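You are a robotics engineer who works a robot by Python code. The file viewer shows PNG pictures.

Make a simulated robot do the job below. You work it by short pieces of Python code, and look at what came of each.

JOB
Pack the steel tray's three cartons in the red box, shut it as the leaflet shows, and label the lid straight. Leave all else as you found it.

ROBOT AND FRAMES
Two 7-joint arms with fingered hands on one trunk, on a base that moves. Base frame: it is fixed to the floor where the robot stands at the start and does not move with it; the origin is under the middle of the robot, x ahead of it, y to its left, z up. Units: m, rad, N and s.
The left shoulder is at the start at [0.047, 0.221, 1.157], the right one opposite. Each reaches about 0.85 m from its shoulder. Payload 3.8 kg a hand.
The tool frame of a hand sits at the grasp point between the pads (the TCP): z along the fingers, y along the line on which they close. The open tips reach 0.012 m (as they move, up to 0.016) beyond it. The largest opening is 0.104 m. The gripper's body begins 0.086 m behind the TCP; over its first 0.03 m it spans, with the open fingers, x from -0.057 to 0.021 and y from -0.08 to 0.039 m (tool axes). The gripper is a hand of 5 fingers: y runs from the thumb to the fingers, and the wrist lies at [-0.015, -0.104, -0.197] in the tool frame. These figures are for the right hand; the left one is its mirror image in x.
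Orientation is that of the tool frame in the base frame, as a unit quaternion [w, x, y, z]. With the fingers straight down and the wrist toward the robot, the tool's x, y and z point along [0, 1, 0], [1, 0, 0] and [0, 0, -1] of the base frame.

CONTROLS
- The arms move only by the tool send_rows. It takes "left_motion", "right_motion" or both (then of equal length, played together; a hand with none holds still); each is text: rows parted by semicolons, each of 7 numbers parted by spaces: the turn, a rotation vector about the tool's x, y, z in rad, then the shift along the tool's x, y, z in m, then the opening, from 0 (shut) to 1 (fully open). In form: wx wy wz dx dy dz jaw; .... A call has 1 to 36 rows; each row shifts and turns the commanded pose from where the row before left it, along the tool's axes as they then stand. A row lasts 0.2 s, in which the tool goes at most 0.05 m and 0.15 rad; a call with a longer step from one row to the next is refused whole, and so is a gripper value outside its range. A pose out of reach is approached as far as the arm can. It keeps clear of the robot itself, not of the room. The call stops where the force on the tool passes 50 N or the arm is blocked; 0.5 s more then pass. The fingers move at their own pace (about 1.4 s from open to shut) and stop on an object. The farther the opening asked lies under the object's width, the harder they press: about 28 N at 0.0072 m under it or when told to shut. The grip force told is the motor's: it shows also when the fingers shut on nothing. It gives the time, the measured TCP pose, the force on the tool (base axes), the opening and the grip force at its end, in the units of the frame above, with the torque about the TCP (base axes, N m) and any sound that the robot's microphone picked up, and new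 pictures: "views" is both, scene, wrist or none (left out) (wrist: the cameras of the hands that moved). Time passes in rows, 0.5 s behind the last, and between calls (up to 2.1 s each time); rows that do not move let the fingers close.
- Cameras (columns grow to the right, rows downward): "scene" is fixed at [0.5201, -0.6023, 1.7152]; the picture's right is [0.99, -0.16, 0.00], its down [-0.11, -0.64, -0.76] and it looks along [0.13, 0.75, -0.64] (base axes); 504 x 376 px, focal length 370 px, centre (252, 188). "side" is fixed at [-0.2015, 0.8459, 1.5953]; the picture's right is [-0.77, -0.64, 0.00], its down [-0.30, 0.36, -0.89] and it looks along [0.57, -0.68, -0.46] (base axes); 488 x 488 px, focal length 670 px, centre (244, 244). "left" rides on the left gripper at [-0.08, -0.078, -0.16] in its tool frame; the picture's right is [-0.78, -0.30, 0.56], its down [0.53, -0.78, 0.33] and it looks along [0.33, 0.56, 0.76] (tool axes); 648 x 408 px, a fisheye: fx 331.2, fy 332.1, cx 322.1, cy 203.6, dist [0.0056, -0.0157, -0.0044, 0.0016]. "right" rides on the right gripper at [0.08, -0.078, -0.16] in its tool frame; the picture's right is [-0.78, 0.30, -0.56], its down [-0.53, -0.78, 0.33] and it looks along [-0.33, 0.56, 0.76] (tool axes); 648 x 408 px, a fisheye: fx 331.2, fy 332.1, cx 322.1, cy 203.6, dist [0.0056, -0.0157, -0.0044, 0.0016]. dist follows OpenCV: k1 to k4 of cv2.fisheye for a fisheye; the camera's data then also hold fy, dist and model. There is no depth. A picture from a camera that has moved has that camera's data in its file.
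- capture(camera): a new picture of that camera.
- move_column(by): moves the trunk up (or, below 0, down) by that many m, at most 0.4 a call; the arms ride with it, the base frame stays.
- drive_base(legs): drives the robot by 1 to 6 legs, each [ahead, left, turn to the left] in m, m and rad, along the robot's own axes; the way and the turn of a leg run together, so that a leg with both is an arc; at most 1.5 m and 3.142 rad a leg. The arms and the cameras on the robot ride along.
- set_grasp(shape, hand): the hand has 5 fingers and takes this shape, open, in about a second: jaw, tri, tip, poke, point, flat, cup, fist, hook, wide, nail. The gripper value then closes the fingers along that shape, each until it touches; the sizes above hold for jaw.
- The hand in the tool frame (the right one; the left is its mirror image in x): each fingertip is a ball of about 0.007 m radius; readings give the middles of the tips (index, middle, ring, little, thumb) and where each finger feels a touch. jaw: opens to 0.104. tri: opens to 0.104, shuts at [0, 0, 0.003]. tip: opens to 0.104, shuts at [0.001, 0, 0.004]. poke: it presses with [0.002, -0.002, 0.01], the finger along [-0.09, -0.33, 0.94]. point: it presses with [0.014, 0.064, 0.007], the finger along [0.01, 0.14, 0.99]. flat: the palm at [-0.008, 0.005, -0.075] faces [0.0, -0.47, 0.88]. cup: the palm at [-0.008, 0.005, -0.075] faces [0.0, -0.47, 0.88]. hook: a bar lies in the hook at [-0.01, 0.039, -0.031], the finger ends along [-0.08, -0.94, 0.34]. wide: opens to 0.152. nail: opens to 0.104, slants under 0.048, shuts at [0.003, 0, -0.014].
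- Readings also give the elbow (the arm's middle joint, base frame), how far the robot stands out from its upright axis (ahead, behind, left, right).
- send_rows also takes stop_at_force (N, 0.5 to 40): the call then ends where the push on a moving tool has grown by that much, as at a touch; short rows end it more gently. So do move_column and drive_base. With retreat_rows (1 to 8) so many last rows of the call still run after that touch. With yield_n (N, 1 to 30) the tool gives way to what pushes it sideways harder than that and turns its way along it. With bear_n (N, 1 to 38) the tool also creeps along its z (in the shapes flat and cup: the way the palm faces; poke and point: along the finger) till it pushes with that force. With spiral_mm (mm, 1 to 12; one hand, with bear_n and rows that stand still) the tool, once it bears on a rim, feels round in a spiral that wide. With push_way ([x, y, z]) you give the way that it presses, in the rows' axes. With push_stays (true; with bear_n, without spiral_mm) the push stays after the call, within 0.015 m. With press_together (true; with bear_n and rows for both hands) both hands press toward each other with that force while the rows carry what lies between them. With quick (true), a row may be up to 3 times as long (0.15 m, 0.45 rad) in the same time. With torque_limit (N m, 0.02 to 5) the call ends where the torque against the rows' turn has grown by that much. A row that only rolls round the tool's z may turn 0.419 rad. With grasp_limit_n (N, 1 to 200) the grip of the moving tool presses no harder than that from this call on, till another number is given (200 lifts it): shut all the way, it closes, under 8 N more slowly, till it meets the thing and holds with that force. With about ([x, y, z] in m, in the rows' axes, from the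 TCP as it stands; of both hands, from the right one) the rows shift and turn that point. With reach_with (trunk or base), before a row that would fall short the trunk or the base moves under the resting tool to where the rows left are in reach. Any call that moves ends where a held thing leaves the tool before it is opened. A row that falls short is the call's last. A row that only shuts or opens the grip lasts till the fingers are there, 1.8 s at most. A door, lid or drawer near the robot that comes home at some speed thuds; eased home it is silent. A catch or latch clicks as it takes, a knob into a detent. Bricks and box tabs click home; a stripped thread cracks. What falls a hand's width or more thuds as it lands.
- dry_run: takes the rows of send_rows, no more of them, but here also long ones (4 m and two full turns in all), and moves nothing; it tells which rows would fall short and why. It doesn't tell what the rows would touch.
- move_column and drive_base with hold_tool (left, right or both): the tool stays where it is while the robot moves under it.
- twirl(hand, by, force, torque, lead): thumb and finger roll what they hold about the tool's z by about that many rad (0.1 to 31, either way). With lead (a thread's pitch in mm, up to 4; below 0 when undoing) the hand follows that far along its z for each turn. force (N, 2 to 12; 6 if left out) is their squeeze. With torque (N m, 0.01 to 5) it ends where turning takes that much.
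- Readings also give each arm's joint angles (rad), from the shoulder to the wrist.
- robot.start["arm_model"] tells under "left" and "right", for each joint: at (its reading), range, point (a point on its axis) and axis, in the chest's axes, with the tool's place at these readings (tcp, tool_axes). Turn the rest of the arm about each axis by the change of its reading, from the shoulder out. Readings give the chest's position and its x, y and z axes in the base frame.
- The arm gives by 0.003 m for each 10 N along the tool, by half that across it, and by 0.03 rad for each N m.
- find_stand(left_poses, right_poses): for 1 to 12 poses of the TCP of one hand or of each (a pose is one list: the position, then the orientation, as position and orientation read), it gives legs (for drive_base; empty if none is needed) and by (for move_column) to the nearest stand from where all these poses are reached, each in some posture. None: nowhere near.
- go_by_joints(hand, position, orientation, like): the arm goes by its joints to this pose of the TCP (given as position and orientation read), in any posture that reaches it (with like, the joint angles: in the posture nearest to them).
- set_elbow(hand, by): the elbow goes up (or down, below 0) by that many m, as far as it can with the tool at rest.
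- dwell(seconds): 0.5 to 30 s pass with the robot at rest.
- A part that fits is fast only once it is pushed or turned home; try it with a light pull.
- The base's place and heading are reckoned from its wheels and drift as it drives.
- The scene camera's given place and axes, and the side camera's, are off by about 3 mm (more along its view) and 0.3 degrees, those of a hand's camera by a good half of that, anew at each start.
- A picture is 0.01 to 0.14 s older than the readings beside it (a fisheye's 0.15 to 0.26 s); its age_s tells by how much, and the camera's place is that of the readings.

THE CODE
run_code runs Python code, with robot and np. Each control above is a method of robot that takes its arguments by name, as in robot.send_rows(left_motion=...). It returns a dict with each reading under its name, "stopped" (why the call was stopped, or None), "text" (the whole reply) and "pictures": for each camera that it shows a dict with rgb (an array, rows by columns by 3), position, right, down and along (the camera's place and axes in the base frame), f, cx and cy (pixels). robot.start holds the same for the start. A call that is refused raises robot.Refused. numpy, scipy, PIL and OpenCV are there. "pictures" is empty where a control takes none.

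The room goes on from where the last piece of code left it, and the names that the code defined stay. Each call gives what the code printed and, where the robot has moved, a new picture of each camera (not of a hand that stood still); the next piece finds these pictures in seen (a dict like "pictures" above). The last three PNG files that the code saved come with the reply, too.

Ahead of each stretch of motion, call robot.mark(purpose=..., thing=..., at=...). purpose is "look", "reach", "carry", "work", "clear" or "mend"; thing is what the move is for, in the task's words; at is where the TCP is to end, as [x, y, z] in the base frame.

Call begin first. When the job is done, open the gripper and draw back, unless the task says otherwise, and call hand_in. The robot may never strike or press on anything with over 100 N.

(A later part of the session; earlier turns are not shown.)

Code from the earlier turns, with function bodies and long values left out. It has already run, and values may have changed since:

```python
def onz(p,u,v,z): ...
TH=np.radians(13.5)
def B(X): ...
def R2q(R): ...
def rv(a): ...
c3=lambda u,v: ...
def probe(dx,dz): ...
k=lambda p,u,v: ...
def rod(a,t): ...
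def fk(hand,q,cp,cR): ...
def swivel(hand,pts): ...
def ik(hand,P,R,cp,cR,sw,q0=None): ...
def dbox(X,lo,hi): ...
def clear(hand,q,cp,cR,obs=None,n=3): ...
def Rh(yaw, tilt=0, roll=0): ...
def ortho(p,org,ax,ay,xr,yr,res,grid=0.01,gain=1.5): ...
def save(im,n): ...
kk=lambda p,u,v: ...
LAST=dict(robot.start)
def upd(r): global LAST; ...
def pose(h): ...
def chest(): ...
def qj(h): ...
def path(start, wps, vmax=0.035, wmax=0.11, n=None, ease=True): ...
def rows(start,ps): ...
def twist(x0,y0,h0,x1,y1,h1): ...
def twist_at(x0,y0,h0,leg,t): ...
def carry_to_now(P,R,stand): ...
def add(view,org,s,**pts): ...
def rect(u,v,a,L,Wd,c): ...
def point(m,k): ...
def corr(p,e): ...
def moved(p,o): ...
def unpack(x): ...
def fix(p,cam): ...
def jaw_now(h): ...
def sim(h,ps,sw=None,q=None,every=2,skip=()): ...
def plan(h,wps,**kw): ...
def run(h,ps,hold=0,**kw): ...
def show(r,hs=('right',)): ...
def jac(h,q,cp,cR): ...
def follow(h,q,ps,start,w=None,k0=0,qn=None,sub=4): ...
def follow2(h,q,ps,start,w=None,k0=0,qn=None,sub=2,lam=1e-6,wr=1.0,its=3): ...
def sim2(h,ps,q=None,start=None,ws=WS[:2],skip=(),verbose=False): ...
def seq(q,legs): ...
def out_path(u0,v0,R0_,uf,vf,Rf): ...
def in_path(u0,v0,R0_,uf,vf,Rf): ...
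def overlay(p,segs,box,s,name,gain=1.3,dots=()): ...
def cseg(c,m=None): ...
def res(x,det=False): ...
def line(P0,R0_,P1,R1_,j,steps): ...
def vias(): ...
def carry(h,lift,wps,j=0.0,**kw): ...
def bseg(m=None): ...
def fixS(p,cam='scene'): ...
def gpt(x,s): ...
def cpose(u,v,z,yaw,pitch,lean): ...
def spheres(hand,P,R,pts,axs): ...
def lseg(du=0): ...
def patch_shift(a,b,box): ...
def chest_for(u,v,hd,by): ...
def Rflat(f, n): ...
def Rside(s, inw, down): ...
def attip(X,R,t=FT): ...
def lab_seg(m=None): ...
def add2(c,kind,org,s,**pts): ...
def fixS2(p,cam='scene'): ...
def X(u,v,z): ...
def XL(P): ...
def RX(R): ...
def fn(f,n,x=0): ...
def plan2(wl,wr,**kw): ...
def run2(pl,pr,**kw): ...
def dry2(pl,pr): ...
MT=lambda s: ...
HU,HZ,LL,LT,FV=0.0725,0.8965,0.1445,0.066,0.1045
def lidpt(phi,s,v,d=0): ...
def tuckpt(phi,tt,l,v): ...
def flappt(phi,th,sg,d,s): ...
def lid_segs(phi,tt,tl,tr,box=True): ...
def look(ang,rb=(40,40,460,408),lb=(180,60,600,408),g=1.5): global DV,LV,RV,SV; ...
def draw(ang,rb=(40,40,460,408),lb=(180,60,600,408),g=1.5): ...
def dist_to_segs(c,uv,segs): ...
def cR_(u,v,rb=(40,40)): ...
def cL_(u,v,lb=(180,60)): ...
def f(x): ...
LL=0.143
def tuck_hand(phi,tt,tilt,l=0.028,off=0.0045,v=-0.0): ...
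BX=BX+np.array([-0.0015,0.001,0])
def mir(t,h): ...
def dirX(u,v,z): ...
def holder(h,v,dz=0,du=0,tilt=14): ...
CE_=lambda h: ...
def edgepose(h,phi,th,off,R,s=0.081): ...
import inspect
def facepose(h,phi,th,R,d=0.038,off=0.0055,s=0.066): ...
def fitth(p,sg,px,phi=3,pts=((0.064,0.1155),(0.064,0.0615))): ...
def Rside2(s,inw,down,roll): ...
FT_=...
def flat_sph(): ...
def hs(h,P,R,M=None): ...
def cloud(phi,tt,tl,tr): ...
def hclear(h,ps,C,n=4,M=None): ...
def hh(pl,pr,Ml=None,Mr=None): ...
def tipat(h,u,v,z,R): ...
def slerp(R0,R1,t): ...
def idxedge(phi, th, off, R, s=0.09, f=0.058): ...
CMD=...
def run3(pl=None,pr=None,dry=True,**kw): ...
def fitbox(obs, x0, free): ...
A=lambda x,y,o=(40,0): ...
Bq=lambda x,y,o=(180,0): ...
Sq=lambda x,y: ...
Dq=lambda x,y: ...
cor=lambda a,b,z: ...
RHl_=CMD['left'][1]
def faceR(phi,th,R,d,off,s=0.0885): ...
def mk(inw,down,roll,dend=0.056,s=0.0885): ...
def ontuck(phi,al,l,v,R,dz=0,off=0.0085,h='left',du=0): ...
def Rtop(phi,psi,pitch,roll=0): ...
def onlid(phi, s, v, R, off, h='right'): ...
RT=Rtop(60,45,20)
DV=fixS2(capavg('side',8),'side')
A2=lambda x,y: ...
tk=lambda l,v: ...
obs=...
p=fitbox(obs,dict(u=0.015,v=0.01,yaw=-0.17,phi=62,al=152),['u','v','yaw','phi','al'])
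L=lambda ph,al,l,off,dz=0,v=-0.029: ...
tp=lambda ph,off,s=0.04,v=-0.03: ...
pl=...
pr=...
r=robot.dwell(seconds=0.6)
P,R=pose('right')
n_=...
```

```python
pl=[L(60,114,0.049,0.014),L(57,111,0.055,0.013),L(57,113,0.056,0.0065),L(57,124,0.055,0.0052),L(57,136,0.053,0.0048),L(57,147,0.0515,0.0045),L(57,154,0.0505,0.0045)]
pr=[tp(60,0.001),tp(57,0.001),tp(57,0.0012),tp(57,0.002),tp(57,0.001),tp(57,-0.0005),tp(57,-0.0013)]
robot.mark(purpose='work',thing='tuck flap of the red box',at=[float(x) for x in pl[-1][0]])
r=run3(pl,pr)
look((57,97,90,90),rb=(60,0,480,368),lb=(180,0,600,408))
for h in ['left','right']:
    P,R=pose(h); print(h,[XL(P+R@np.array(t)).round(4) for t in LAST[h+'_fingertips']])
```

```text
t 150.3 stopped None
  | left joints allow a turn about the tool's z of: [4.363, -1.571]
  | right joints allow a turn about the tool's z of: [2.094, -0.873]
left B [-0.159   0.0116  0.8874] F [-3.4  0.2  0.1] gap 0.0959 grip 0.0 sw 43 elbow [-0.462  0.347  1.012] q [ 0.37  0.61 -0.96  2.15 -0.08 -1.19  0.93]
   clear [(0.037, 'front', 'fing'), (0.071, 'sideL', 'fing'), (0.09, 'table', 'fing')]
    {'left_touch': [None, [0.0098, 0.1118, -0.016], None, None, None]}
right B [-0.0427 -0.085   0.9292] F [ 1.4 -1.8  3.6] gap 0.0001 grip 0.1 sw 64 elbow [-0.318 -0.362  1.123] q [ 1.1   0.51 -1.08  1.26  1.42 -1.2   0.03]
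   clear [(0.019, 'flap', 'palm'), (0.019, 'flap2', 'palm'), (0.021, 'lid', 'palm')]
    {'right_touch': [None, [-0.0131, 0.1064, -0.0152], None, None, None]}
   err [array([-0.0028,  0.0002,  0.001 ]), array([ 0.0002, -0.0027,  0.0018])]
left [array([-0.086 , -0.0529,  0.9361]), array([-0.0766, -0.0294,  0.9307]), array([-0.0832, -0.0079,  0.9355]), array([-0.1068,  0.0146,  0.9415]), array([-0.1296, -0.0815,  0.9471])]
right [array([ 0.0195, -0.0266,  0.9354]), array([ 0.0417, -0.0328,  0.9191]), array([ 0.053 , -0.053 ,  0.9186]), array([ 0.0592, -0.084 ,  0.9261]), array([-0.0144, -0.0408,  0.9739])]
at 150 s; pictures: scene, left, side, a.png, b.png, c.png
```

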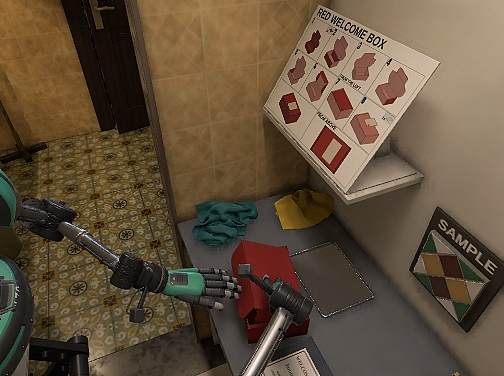

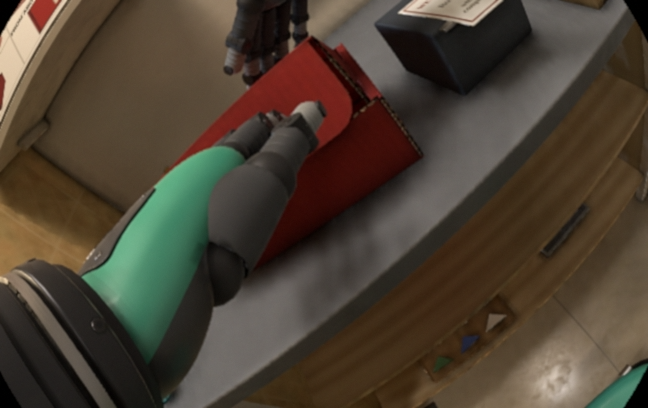

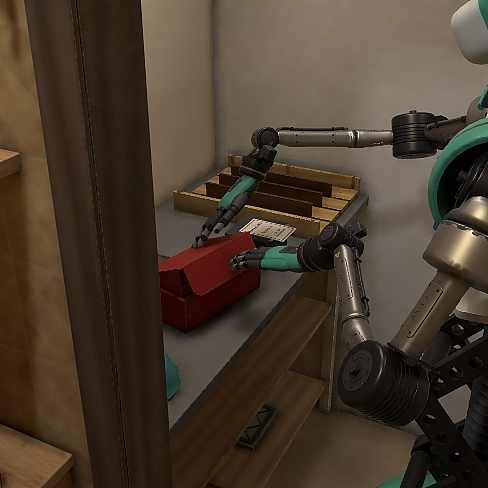

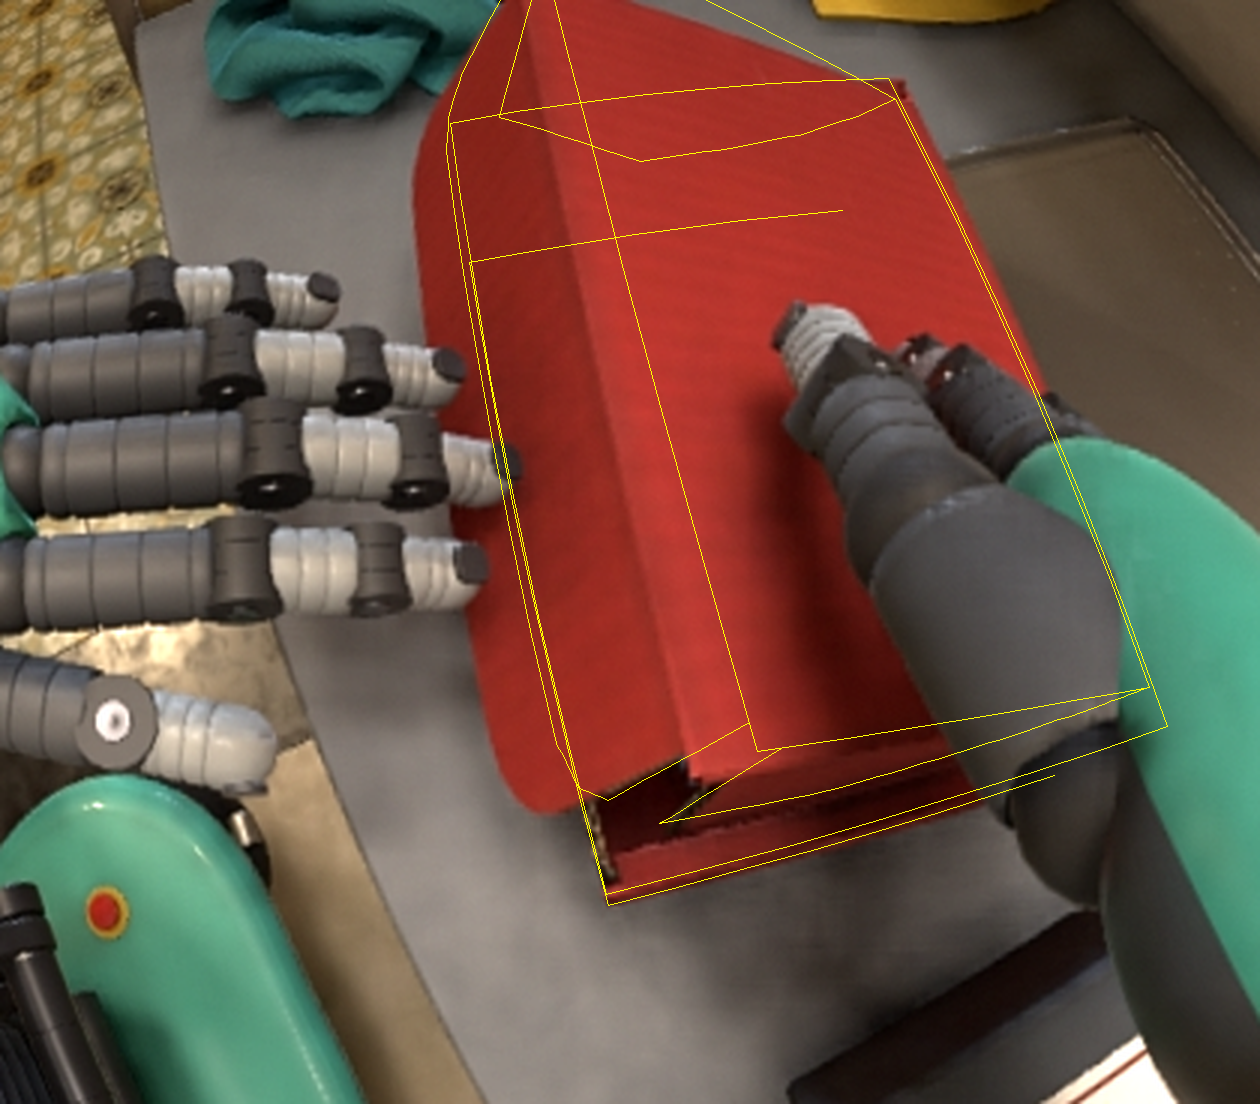

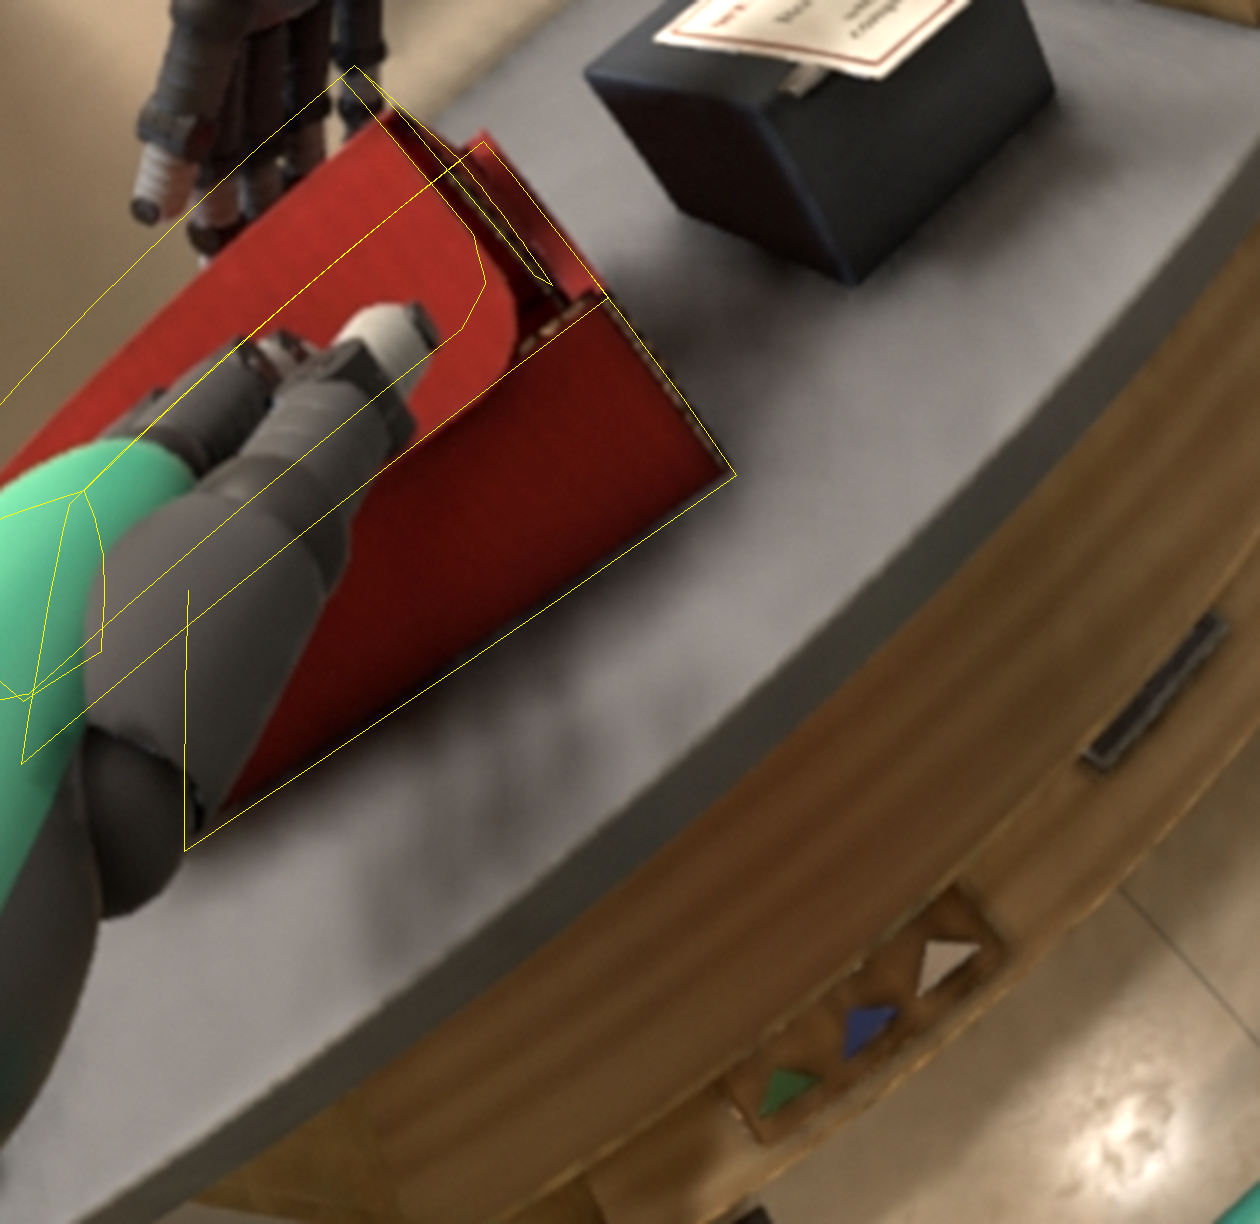

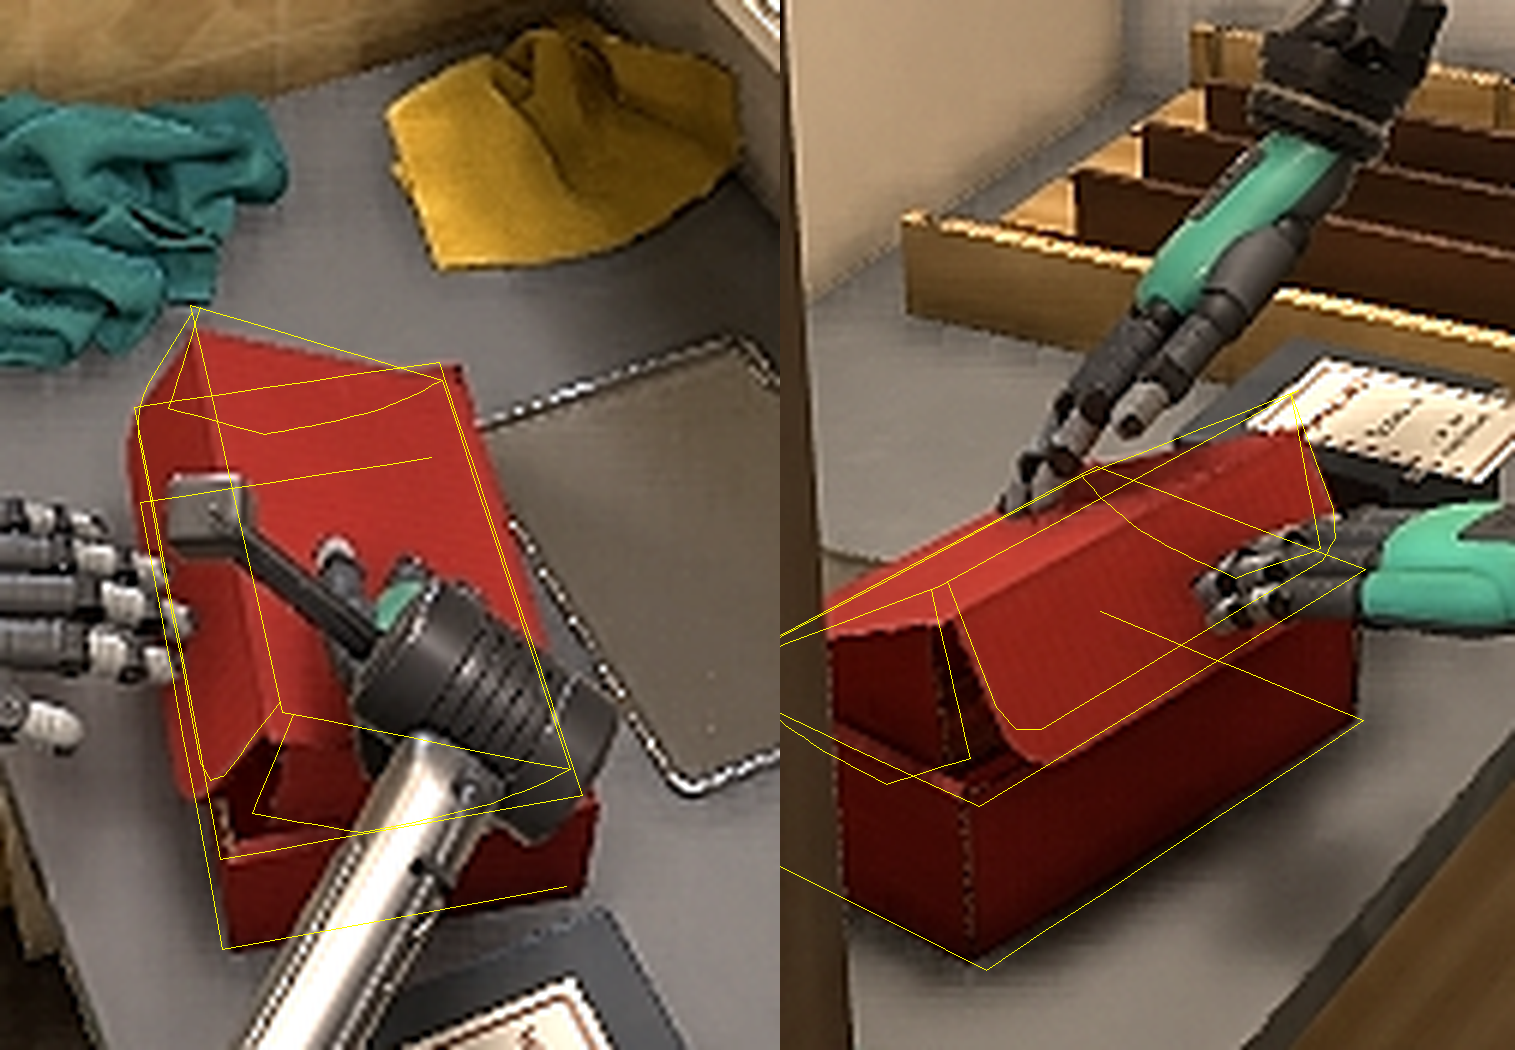

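```python
r=robot.dwell(seconds=1.0); upd(r)
RBX=rv([0,0,TH+BX[2]])
for h in('left','right'): print(h,(np.array(r[h+'_mean force'])@RBX).round(2))
obs=[(RV,A2(905,80),cor(1,1,1)),(RV,A2(610,900),cor(-1,-1,0)),(RV,A2(695,778),lambda p:lidpt(p['phi'],LL,-FV)),
 (LV,Bq(485,130),cor(1,-1,1)),(LV,Bq(603,290),cor(-1,-1,1)),(LV,Bq(730,468),cor(-1,-1,0)),(LV,Bq(390,108),lambda p:lidpt(p['phi'],LL,-FV)),
 (SV,Sq(458,363),cor(1,1,1)),(SV,Sq(600,800),cor(1,-1,1)),(SV,Sq(588,890),cor(1,-1,0)),(SV,Sq(200,332),lambda p:lidpt(p['phi'],LL,FV)),
 (DV,Dq(967,795),cor(-1,1,1)),(DV,Dq(972,958),cor(-1,1,0)),(DV,Dq(1357,713),cor(-1,-1,0)),(DV,Dq(942,620),lambda p:lidpt(p['phi'],LL,FV)),(DV,Dq(1300,431),lambda p:lidpt(p['phi'],LL,-FV)),
 (DV,Dq(1028,760),tk(0.061,0.095)),(RV,A2(525,808),tk(0.061,-0.095)),(SV,Sq(130,425),tk(0.061,0.095))]
p=fitbox(obs,dict(u=0.02,v=0.01,yaw=-0.22,phi=64,al=148),['u','v','yaw','phi','al'])
BX[:]=[p['u'],p['v'],p['yaw']]; draw((p['phi'],p['al']-p['phi'],90,90),rb=(60,0,480,368),lb=(180,0,600,408))
for h in ['left','right']:
    P,R=pose(h); print(h,[XL(P+R@np.array(t)).round(4) for t in LAST[h+'_fingertips']])
print('crease',XL(lidpt(p['phi'],LL,0)),'tip',XL(tuckpt(p['phi'],p['al']-p['phi'],LT,0)),'corners',[B(X(0.074,s*0.116,0.83)).round(3) for s in(1,-1)])
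print([B(onz(SV,Sq(*q),0.832)).round(3) for q in[(465,432),(690,795),(740,340)]])
```

```text
left [-4.29 -0.25  0.63]
right [ 3.27 -1.05  3.12]
{'u': 0.0218, 'v': 0.0091, 'yaw': -0.2463, 'phi': 63.7834, 'al': 148.3679} res [[0.9, 0.8], [0.4, 0.5], [3.2, -0.2], [1.0, 1.2], [0.4, 1.6], [0.9, 1.3], [2.2, 1.6], [-1.0, -0.1], [-2.5, -0.2], [-3.2, -0.0], [-2.5, -1.2], [-0.9, 0.6], [-0.4, 0.6], [0.2, 0.9], [-0.0, 0.0], [1.7, -1.1], [-0.0, 0.2], [0.2, -1.0], [-1.4, -0.1]]
left [array([-0.0891, -0.0529,  0.9357]), array([-0.0774, -0.0297,  0.9339]), array([-0.0874, -0.0079,  0.935 ]), array([-0.1116,  0.014 ,  0.941 ]), array([-0.1318, -0.0827,  0.9469])]
right [array([ 0.0169, -0.0236,  0.9347]), array([ 0.0378, -0.0278,  0.9198]), array([ 0.051 , -0.0493,  0.9181]), array([ 0.0578, -0.0801,  0.9255]), array([-0.0169, -0.0386,  0.9731])]
crease [-0.0558 -0.      0.9597] tip [-0.0904  0.      0.9035] corners [array([0.122, 0.104, 0.83 ]), array([ 0.065, -0.121,  0.83 ])]
Traceback (most recent call last):
  File "code102", line 15, in <module>
    print([B(onz(SV,Sq(*q),0.832)).round(3) for q in[(465,432),(690,795),(740,340)]])
             ~~~^^^^^^^^^^^^^^^^^
TypeError: onz() missing 1 required positional argument: 'z'
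at 151 s; pictures: scene, side, a.png, b.png, c.png
```

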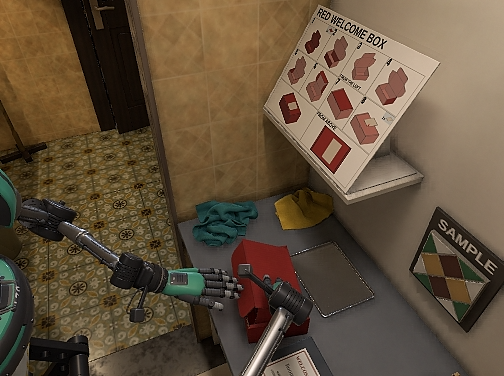

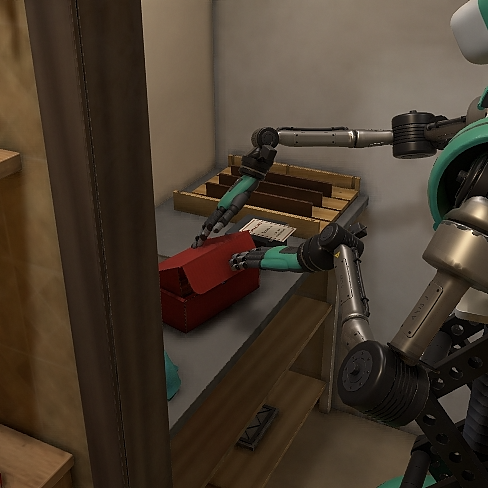

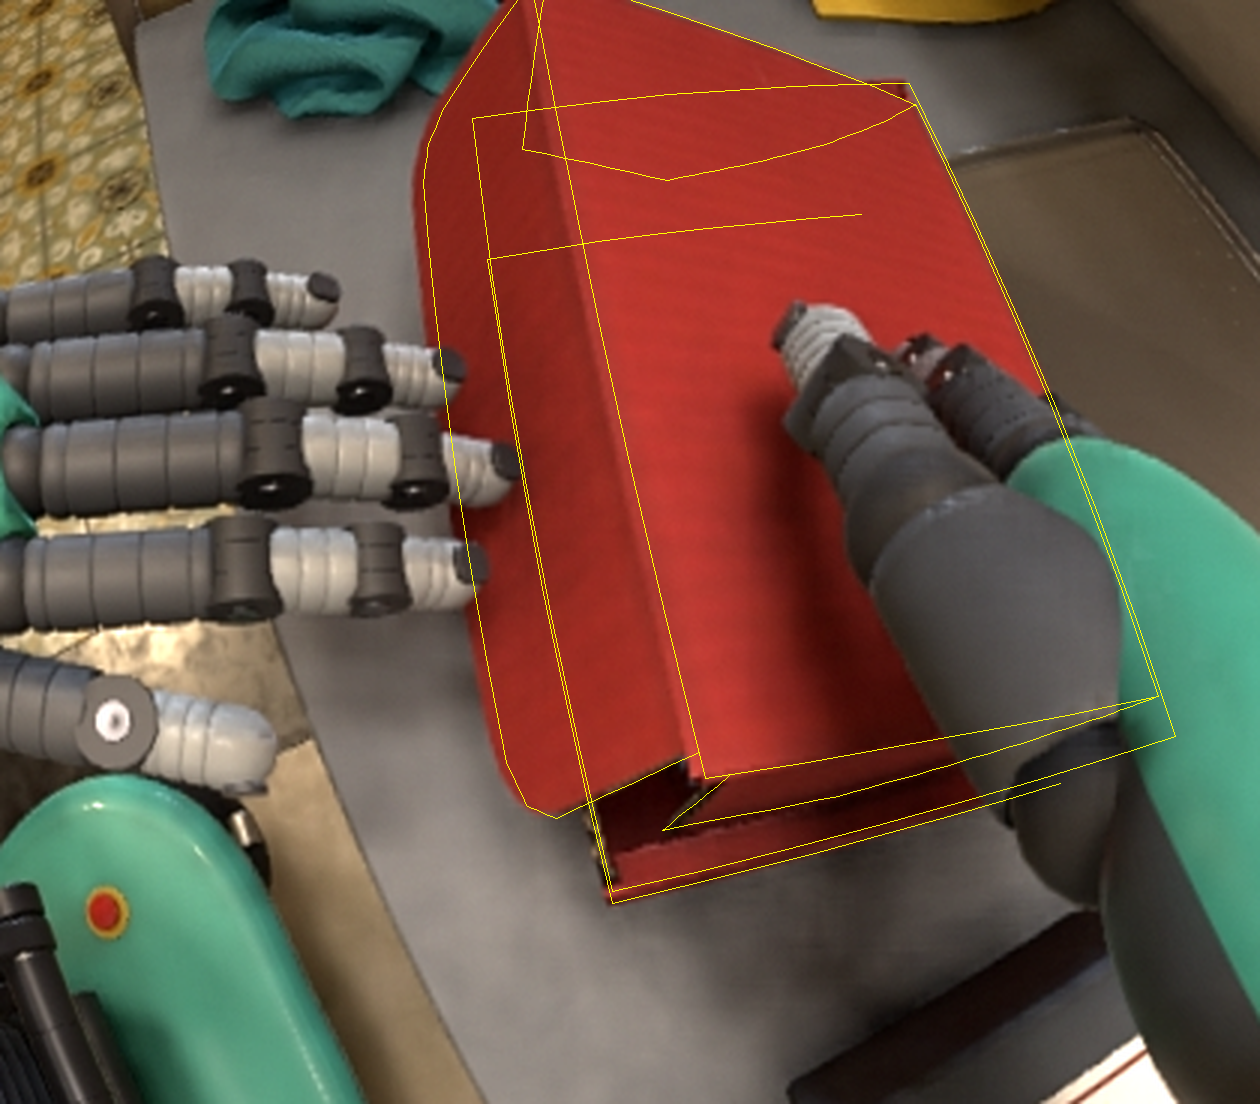

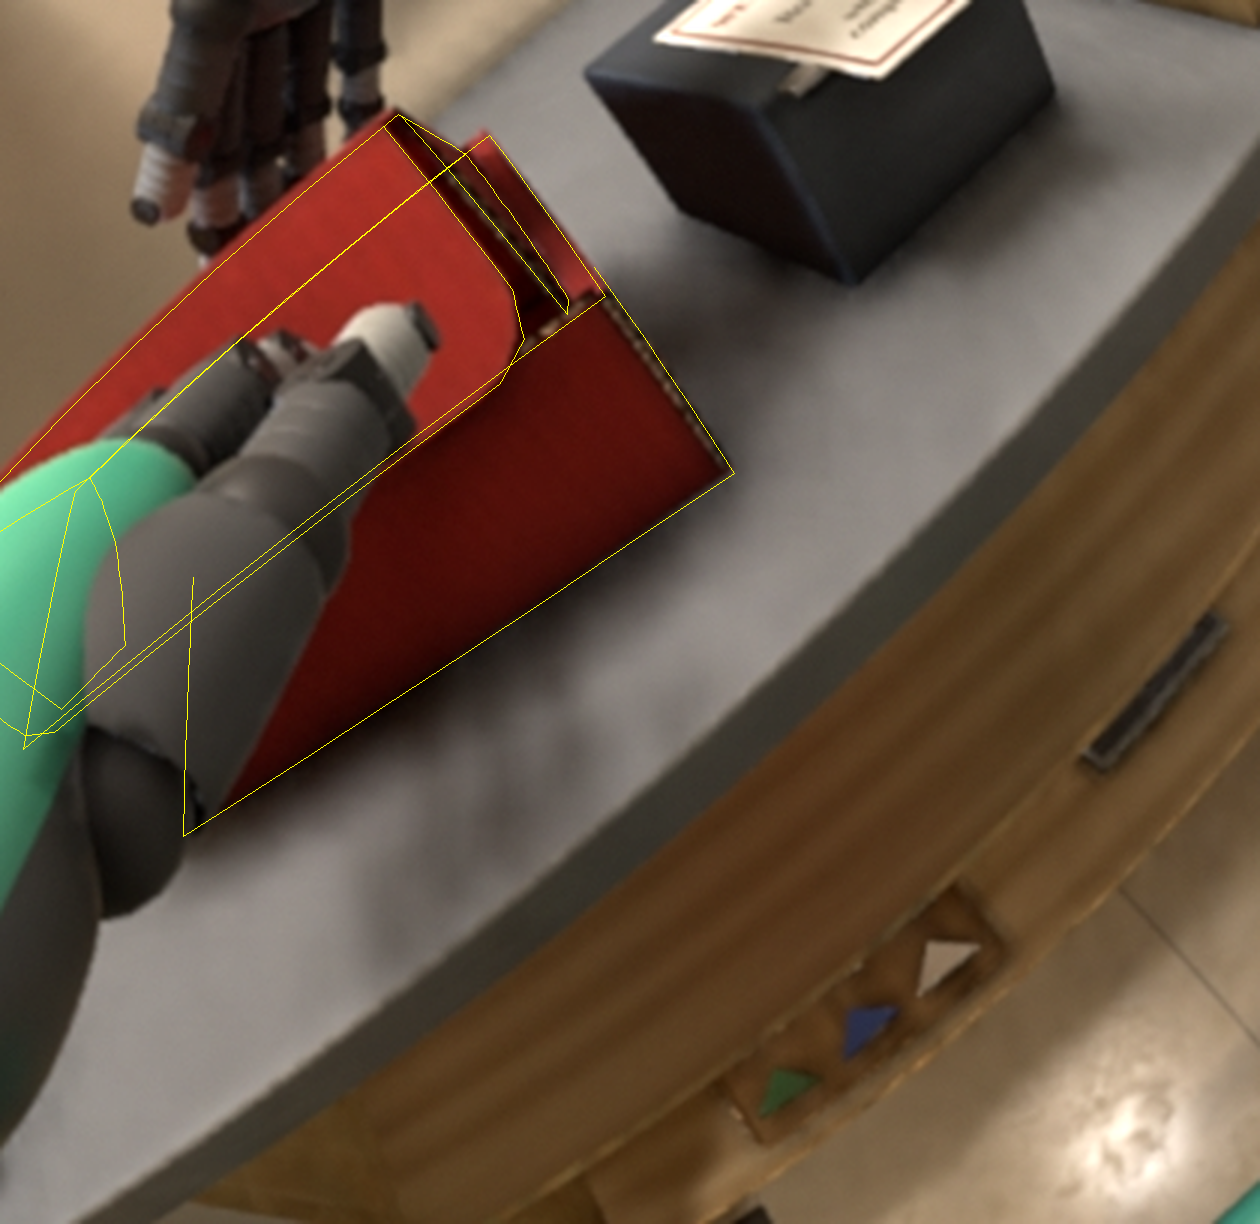

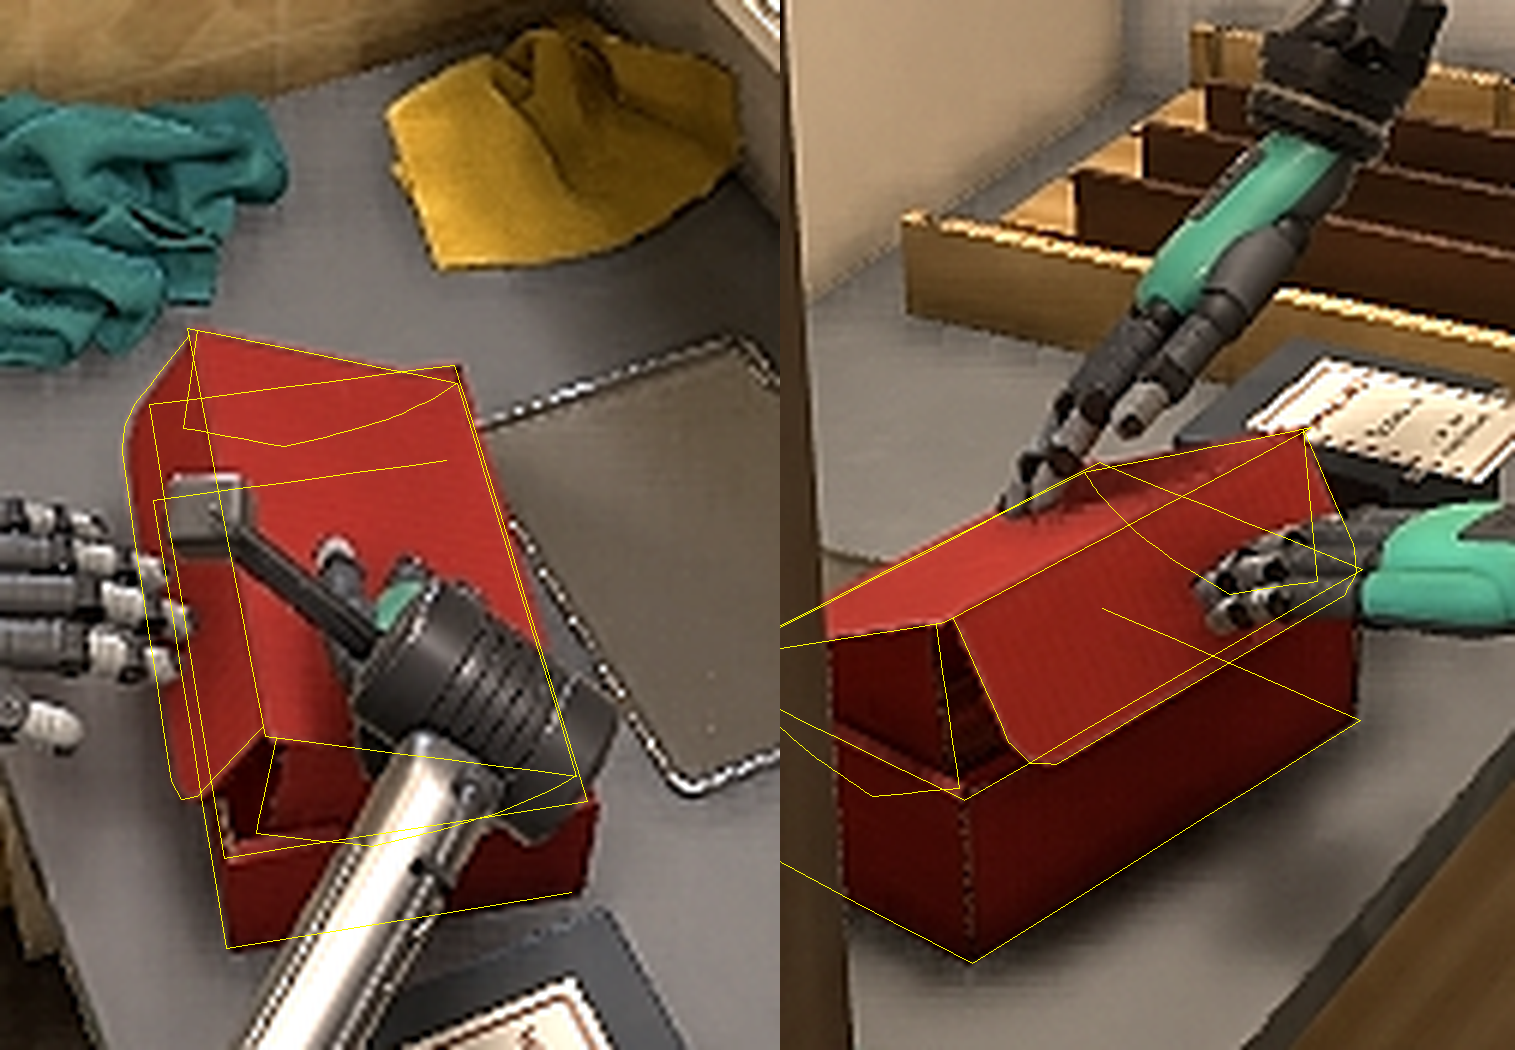

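```python
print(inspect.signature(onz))
try: print([B(onz(SV,*Sq(*q),0.832)).round(3) for q in[(465,432),(690,795),(740,340)]])
except Exception as e: print(e)
def gL(ph,al,l): return ontuck(ph,al,l,-0.0297,RHl_,off=0.005)[0]
def gR(ph,N): return lidpt(ph,0.0414,-0.0278,-(0.0056-0.0014*N))
cl0,cr0=CMD['left'][0].copy(),CMD['right'][0].copy(); g0,h0=gL(63.8,148.4,0.0333),gR(63.8,4.25)
L2=lambda ph,al,l,du,dz:(cl0+gL(ph,al,l)-g0+dirX(du,0,dz),RHl_,1); R2=lambda ph,N:(cr0+gR(ph,N)-h0,RT,1)
seq=[(63.6,152,0.033,5.0,0.0003,0.0003),(63,156,0.0325,5.5,0.0006,0.001),(61.5,158.5,0.032,5.7,0.0008,0.0015),(60,160,0.032,5.9,0.001,0.002),(59.5,160.5,0.032,6.0,0.001,0.002)]
pl=[L2(ph,al,l,du,dz) for ph,al,l,N,du,dz in seq]; pr=[R2(ph,N) for ph,al,l,N,du,dz in seq]
print([(XL(p[0])-XL(cl0)).round(4) for p in pl],[(XL(p[0])-XL(cr0)).round(4) for p in pr])
robot.mark(purpose='work',thing='tuck flap of the red box',at=[float(x) for x in pl[-1][0]])
r=run3(pl+pl[-1:]*2,pr+pr[-1:]*2)
def mf(r):
    RBX=rv([0,0,TH+BX[2]])
    for h in('left','right'):
        if h+'_mean force' in r: print(h,'mean',(np.array(r[h+'_mean force'])@RBX).round(2))
mf(r); look((60,100,90,90),rb=(60,0,480,368),lb=(180,0,600,408))
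```

```text
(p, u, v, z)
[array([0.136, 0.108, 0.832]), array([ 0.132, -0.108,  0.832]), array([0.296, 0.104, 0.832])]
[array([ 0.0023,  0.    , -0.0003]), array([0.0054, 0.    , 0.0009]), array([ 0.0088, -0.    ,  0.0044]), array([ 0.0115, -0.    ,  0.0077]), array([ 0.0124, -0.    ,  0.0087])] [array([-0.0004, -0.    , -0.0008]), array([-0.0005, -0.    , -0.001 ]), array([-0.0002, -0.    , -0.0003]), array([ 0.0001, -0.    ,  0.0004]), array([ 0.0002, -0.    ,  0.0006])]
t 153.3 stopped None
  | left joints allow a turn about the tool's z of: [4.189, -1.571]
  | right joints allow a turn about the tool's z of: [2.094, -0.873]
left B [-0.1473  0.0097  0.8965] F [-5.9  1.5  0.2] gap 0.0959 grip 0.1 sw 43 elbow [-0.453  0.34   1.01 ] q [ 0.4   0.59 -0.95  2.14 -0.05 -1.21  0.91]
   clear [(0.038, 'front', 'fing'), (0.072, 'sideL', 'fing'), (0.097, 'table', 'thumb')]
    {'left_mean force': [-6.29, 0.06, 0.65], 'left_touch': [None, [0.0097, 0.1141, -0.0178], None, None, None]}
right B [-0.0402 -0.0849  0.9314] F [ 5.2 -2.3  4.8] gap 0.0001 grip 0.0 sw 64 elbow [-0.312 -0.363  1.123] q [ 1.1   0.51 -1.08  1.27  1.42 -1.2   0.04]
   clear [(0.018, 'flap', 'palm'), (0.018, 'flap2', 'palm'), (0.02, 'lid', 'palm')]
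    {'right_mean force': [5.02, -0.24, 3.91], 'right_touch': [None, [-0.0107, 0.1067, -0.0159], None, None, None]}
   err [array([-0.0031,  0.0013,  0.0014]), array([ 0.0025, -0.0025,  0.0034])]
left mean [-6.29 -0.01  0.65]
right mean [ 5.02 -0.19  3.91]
at 153 s; pictures: scene, left, side, a.png, b.png, c.png
```

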